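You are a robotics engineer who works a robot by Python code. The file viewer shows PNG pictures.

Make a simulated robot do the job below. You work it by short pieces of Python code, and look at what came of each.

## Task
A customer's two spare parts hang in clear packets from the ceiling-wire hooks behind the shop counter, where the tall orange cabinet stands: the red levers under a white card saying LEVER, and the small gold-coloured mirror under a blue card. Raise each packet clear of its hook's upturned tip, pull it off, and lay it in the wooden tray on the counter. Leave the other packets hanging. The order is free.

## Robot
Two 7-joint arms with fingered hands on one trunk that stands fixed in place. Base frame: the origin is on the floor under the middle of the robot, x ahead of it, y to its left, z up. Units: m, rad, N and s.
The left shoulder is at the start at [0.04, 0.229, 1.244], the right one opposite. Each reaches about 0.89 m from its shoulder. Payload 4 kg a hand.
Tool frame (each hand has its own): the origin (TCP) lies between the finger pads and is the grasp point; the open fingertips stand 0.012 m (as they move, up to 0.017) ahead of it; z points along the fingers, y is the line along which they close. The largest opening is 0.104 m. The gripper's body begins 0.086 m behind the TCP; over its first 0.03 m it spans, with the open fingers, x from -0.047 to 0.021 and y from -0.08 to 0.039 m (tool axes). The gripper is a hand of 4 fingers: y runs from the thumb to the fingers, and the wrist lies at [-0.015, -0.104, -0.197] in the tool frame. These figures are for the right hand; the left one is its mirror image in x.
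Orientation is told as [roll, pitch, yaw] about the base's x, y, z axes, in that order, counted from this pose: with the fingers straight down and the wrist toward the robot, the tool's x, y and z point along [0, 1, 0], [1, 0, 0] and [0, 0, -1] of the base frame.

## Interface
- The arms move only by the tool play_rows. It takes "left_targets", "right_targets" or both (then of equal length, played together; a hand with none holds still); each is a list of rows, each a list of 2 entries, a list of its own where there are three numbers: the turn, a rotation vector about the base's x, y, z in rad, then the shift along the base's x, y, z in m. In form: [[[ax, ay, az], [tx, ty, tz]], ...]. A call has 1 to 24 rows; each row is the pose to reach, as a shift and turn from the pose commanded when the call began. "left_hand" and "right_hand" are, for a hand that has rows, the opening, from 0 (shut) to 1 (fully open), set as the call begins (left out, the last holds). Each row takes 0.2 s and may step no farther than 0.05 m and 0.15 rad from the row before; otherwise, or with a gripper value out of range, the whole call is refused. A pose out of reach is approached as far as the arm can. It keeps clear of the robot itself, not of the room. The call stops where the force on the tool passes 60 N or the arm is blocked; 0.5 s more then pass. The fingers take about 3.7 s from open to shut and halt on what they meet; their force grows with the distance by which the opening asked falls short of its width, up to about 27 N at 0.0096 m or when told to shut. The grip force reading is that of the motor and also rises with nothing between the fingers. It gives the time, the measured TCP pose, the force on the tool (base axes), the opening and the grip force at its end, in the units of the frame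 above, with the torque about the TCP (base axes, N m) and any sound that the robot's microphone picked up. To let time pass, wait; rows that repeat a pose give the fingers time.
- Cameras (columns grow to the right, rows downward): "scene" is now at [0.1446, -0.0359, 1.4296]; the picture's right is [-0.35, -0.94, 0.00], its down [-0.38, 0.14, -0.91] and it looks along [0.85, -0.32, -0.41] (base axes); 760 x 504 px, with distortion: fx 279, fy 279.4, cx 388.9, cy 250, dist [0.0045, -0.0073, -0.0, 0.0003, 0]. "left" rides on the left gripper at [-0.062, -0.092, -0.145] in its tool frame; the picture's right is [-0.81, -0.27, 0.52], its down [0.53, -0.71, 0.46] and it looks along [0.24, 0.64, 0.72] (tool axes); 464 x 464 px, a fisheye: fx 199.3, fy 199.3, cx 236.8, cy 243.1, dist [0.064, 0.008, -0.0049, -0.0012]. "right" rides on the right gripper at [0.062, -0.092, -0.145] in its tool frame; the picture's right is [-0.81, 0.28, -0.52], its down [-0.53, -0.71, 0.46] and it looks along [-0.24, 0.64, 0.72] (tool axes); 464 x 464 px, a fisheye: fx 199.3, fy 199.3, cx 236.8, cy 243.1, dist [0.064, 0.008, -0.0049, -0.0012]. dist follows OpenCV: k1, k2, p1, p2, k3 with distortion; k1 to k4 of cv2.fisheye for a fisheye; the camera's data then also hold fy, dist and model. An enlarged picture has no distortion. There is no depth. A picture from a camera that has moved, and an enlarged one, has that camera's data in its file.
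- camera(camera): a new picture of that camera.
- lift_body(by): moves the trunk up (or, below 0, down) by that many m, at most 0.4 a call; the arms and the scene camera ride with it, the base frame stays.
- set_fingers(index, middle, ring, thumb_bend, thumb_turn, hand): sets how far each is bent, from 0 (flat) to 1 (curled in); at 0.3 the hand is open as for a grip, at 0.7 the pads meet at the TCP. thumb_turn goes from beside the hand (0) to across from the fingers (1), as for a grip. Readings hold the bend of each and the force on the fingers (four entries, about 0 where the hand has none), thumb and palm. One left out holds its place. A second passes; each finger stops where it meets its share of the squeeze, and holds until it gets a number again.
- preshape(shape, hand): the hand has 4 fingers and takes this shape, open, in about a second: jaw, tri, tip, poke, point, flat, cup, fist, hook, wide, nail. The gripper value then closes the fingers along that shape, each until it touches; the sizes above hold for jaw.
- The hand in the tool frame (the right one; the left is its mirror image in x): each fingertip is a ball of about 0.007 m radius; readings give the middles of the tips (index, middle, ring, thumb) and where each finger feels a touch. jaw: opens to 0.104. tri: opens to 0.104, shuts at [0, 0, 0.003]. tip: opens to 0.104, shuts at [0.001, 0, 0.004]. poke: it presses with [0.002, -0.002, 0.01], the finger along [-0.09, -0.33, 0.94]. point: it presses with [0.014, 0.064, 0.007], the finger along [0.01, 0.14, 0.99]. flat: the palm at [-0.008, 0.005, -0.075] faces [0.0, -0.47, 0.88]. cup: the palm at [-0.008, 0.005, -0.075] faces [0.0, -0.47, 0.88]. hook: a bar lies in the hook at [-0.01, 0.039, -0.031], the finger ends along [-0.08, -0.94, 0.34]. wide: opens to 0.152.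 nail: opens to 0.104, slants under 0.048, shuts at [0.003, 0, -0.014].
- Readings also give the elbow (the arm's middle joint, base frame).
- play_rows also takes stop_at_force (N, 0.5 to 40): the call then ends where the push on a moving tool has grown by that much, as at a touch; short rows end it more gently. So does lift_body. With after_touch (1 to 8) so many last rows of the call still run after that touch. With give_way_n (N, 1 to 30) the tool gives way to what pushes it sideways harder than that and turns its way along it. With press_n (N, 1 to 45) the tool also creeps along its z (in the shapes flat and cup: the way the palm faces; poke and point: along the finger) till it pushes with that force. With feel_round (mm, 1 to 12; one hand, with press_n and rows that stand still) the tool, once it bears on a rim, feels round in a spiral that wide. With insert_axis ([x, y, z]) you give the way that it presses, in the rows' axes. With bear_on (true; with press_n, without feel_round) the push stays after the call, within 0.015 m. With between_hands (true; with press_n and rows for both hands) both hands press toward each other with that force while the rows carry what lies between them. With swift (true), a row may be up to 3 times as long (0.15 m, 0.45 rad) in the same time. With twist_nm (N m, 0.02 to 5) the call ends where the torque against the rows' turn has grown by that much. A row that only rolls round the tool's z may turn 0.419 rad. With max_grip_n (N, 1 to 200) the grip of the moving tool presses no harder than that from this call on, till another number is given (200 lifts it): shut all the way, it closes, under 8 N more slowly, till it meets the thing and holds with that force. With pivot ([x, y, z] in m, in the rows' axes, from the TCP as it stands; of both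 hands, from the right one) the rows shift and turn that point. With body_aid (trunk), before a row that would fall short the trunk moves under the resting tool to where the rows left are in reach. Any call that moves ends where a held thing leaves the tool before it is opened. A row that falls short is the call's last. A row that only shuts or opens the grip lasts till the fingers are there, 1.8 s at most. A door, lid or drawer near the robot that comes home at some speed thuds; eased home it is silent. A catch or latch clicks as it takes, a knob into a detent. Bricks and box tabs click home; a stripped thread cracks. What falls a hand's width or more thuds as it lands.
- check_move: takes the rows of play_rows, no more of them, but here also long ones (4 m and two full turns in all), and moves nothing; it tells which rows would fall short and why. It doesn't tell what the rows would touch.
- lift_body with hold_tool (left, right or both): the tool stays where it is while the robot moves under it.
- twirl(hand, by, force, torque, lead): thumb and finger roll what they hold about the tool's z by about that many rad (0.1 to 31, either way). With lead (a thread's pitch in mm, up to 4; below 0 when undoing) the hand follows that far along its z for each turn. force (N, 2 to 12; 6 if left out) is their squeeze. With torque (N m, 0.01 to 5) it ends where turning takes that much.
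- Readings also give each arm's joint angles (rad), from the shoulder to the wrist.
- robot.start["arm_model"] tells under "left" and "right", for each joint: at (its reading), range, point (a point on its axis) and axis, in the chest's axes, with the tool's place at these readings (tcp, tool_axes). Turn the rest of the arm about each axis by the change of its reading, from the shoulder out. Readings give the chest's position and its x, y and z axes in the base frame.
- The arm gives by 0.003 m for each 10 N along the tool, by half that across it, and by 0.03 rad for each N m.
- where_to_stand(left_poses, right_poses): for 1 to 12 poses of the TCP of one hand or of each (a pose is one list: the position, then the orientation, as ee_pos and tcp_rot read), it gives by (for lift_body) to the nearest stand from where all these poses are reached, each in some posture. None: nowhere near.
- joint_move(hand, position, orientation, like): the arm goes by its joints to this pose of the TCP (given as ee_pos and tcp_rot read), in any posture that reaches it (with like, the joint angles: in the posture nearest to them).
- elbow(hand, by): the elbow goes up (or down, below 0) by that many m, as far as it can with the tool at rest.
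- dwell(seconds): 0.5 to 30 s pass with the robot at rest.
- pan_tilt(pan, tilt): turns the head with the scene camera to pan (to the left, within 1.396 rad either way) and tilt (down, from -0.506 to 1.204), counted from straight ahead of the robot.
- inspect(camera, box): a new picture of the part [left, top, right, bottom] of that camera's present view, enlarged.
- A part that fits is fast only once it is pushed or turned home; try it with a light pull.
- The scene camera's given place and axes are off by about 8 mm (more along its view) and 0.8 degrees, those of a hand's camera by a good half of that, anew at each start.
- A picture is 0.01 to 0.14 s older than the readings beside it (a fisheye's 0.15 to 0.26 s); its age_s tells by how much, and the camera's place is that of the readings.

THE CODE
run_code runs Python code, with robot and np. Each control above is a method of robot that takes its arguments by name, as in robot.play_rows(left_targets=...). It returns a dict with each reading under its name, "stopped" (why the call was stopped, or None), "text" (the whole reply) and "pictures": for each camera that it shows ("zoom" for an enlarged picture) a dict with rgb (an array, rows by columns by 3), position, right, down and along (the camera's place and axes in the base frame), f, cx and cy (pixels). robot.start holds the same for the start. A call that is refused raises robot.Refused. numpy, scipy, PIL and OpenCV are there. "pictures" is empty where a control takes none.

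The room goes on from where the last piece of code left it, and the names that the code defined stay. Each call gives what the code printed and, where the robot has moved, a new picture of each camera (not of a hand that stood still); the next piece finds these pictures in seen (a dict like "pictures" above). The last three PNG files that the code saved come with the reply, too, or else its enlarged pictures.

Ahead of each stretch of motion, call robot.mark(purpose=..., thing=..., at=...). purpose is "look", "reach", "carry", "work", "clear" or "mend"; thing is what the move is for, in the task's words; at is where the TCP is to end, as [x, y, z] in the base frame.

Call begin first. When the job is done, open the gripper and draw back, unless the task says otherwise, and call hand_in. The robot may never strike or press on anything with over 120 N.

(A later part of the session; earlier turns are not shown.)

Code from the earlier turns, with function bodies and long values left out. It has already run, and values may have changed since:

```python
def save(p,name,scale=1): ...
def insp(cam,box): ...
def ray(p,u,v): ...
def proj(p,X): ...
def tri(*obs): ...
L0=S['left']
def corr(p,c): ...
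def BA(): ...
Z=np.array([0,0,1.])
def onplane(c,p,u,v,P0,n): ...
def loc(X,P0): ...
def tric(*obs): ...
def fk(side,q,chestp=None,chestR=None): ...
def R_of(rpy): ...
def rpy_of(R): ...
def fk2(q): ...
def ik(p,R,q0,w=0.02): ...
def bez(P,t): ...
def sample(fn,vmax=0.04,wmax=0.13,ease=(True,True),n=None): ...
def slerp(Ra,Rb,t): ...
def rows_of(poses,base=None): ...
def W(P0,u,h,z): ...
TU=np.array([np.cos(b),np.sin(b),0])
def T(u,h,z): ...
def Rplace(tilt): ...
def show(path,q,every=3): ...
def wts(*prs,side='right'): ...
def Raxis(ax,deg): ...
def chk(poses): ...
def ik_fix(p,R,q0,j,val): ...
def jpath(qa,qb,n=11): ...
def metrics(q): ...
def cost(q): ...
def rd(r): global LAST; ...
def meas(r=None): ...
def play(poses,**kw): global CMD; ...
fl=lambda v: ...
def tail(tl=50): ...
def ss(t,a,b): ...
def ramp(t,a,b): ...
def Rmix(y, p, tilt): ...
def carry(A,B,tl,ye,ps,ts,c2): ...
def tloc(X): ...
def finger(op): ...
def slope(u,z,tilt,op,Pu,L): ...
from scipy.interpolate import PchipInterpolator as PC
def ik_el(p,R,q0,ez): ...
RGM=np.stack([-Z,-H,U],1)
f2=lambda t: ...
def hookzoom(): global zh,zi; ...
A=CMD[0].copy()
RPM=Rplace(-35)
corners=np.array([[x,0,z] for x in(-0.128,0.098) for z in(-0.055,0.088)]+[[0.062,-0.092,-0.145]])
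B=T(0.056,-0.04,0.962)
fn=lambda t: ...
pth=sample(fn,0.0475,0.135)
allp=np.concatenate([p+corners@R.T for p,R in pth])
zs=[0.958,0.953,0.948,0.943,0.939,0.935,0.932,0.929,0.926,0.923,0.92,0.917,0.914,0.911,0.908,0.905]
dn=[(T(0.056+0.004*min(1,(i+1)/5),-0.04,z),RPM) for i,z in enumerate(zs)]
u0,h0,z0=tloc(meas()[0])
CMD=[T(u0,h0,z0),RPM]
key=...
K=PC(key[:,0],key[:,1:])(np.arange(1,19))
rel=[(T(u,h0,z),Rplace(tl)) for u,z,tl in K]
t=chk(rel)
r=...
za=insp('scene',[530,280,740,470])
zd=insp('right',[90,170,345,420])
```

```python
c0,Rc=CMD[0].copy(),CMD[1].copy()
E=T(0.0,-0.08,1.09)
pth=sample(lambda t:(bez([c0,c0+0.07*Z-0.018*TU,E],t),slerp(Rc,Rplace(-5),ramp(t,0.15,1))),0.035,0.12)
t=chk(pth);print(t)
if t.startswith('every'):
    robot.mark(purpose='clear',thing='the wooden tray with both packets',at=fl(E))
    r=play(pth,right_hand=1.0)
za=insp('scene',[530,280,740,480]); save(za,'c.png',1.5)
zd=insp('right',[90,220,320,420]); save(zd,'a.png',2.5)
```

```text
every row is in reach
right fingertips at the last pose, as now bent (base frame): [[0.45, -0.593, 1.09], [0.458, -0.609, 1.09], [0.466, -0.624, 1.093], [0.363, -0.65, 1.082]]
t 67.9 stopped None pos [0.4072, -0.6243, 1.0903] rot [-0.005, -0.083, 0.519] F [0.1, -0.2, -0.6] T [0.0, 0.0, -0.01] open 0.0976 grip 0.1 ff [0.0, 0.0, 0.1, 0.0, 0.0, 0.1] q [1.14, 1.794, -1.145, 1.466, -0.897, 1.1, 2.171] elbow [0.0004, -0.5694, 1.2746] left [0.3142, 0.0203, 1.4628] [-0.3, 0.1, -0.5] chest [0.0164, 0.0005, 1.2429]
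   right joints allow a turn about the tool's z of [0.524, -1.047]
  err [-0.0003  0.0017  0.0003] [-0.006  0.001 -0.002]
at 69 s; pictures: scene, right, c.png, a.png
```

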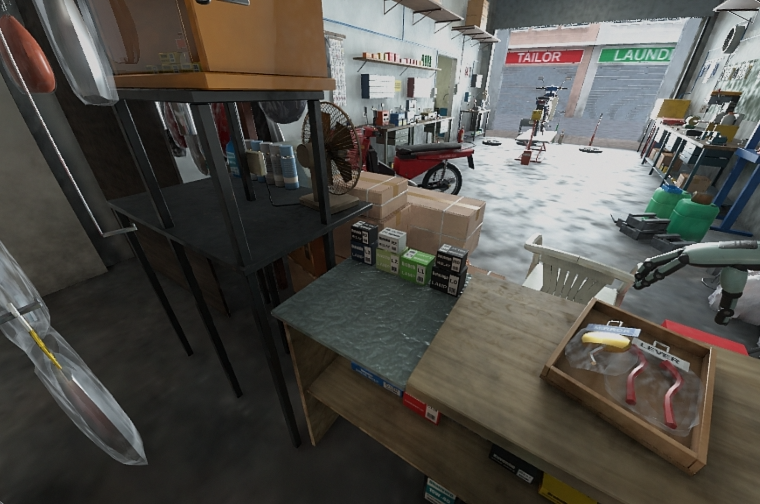

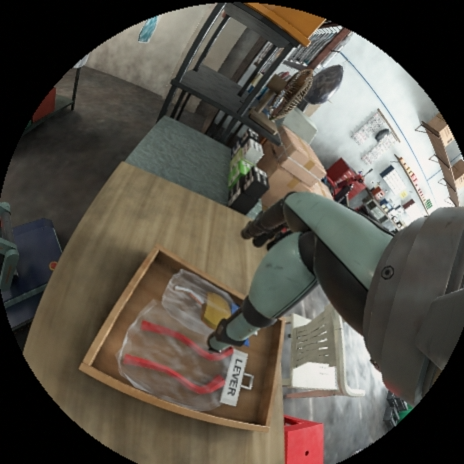

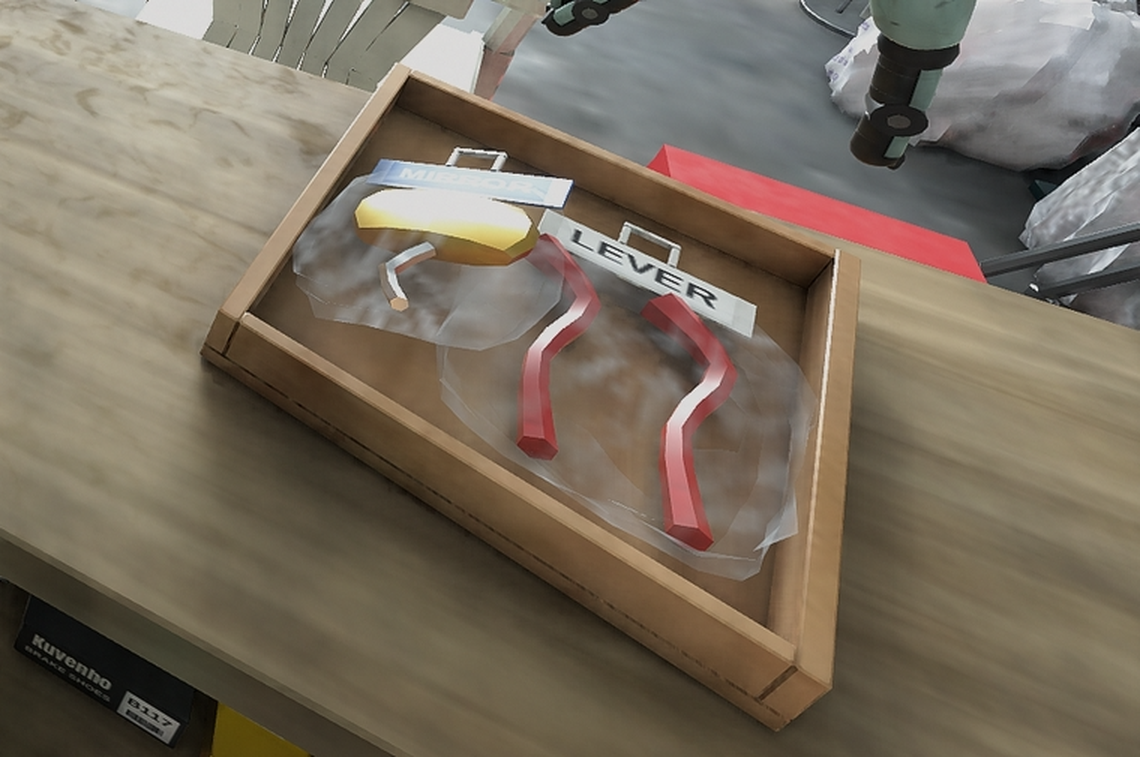

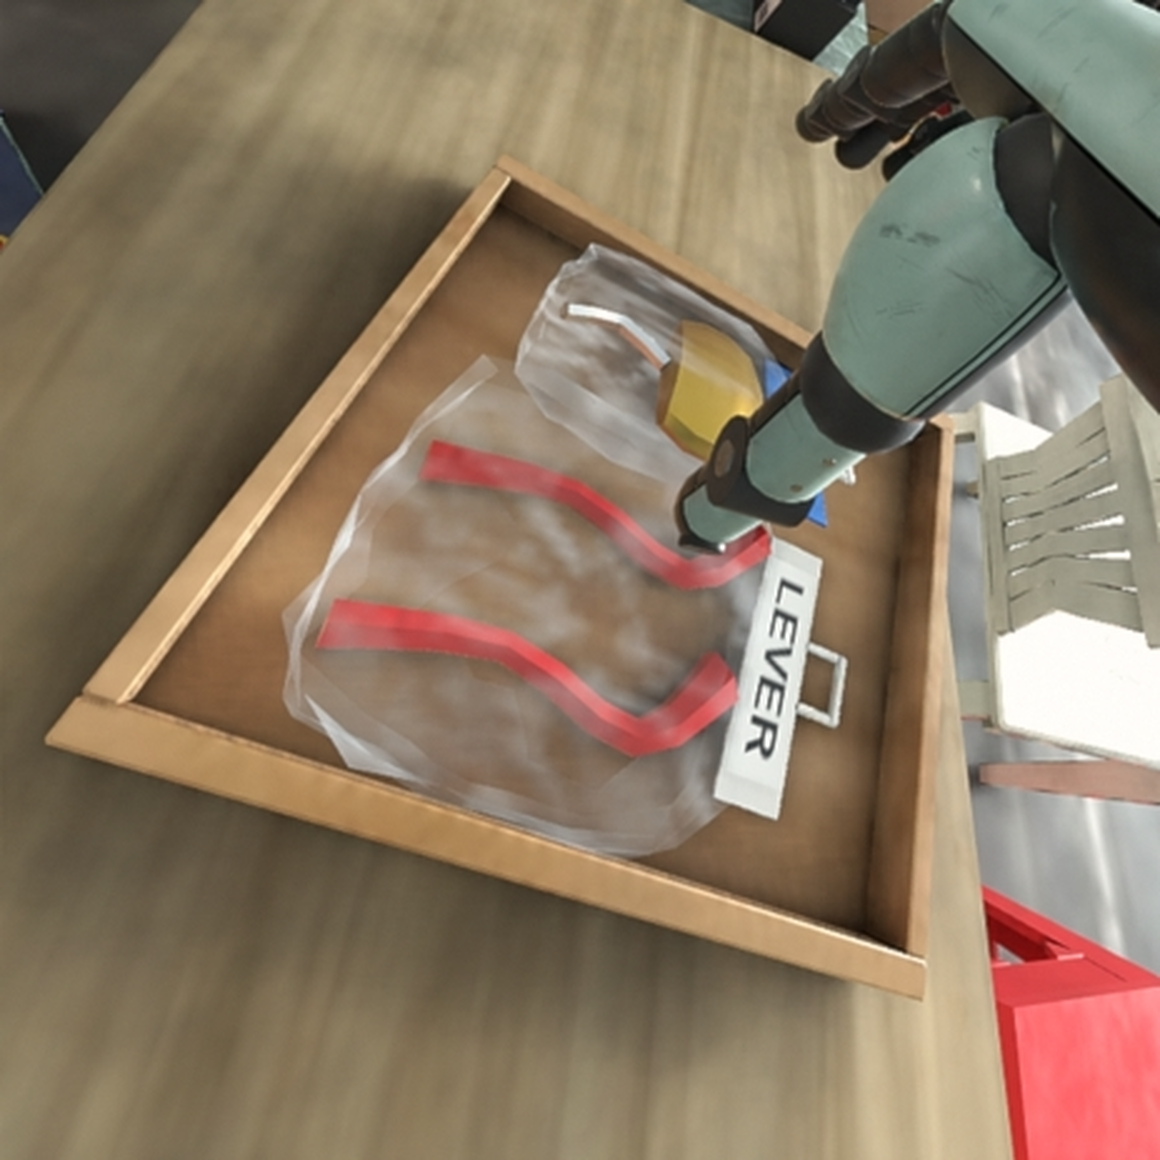

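```python
c1,e1=tric(('s',za,572/1.5,180/1.5),('r',zd,827/2.5,526/2.5))
g,e2=tric(('s',za,446/1.5,226/1.5),('r',zd,712/2.5,392/2.5))
st,e3=tric(('s',za,399/1.5,303/1.5),('r',zd,566/2.5,311/2.5))
print(tloc(c1),e1,tloc(g),e2,tloc(st),e3)
d=tloc(c1)-tloc(g);print('lean',np.degrees(np.arctan2(d[2],-d[0])))
L1=robot.camera(camera='left')['pictures']['left']
save(np.concatenate([L0['rgb'],L1['rgb']],1),'a.png',1.7)
```

```text
[0.0121 0.0628 0.9117] [0.0009, 0.0009] [ 0.0586 -0.0114  0.8863] [0.0001, 0.0001] [ 0.0613 -0.1047  0.8859] [0.0007, 0.0007]
lean 28.678387344963685
at 71 s; pictures: a.png
```

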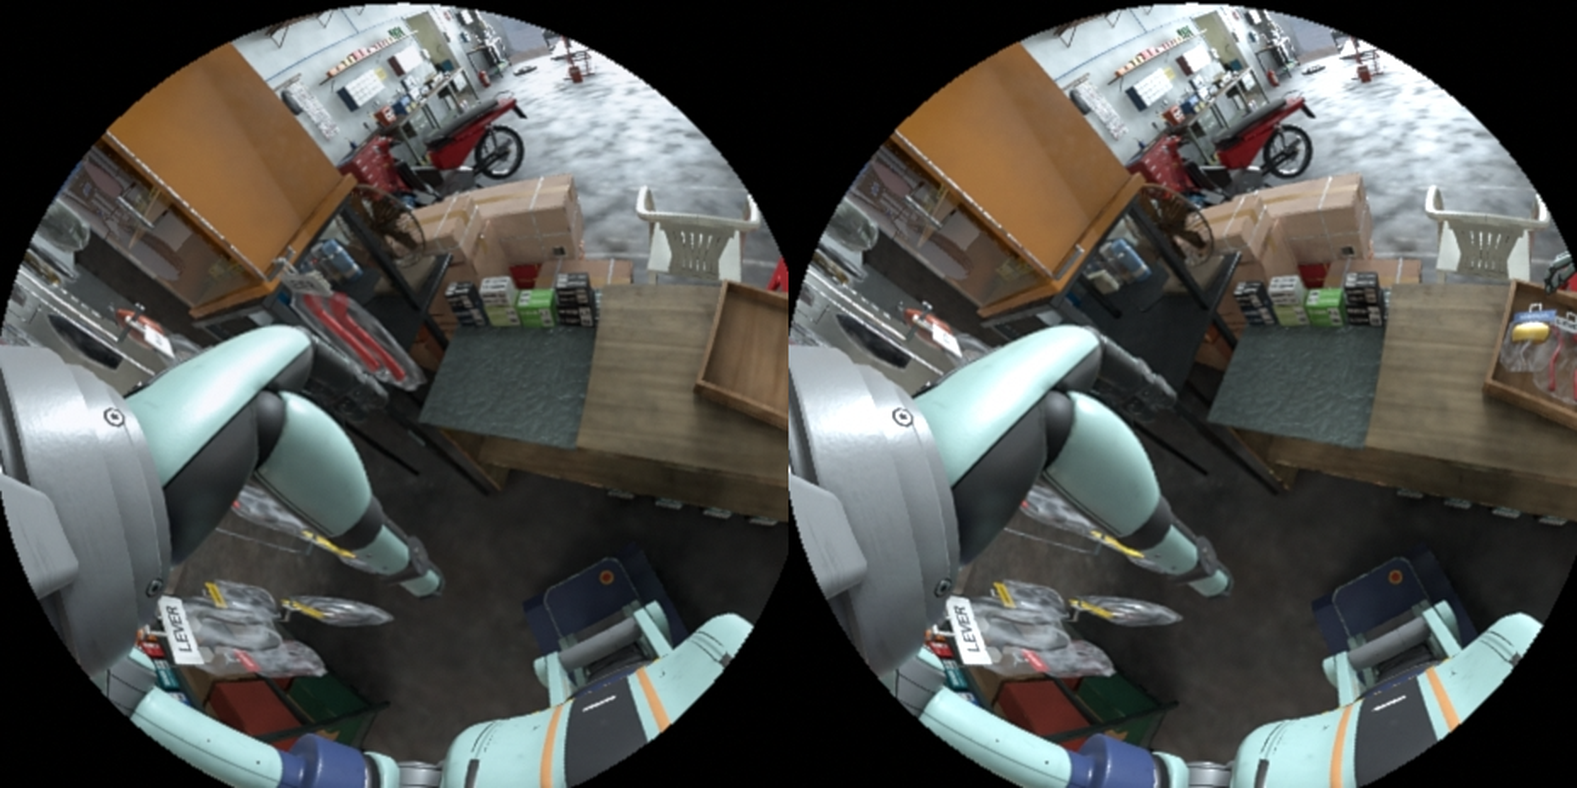

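Request:
hand_in()

```text
Handed in.
```

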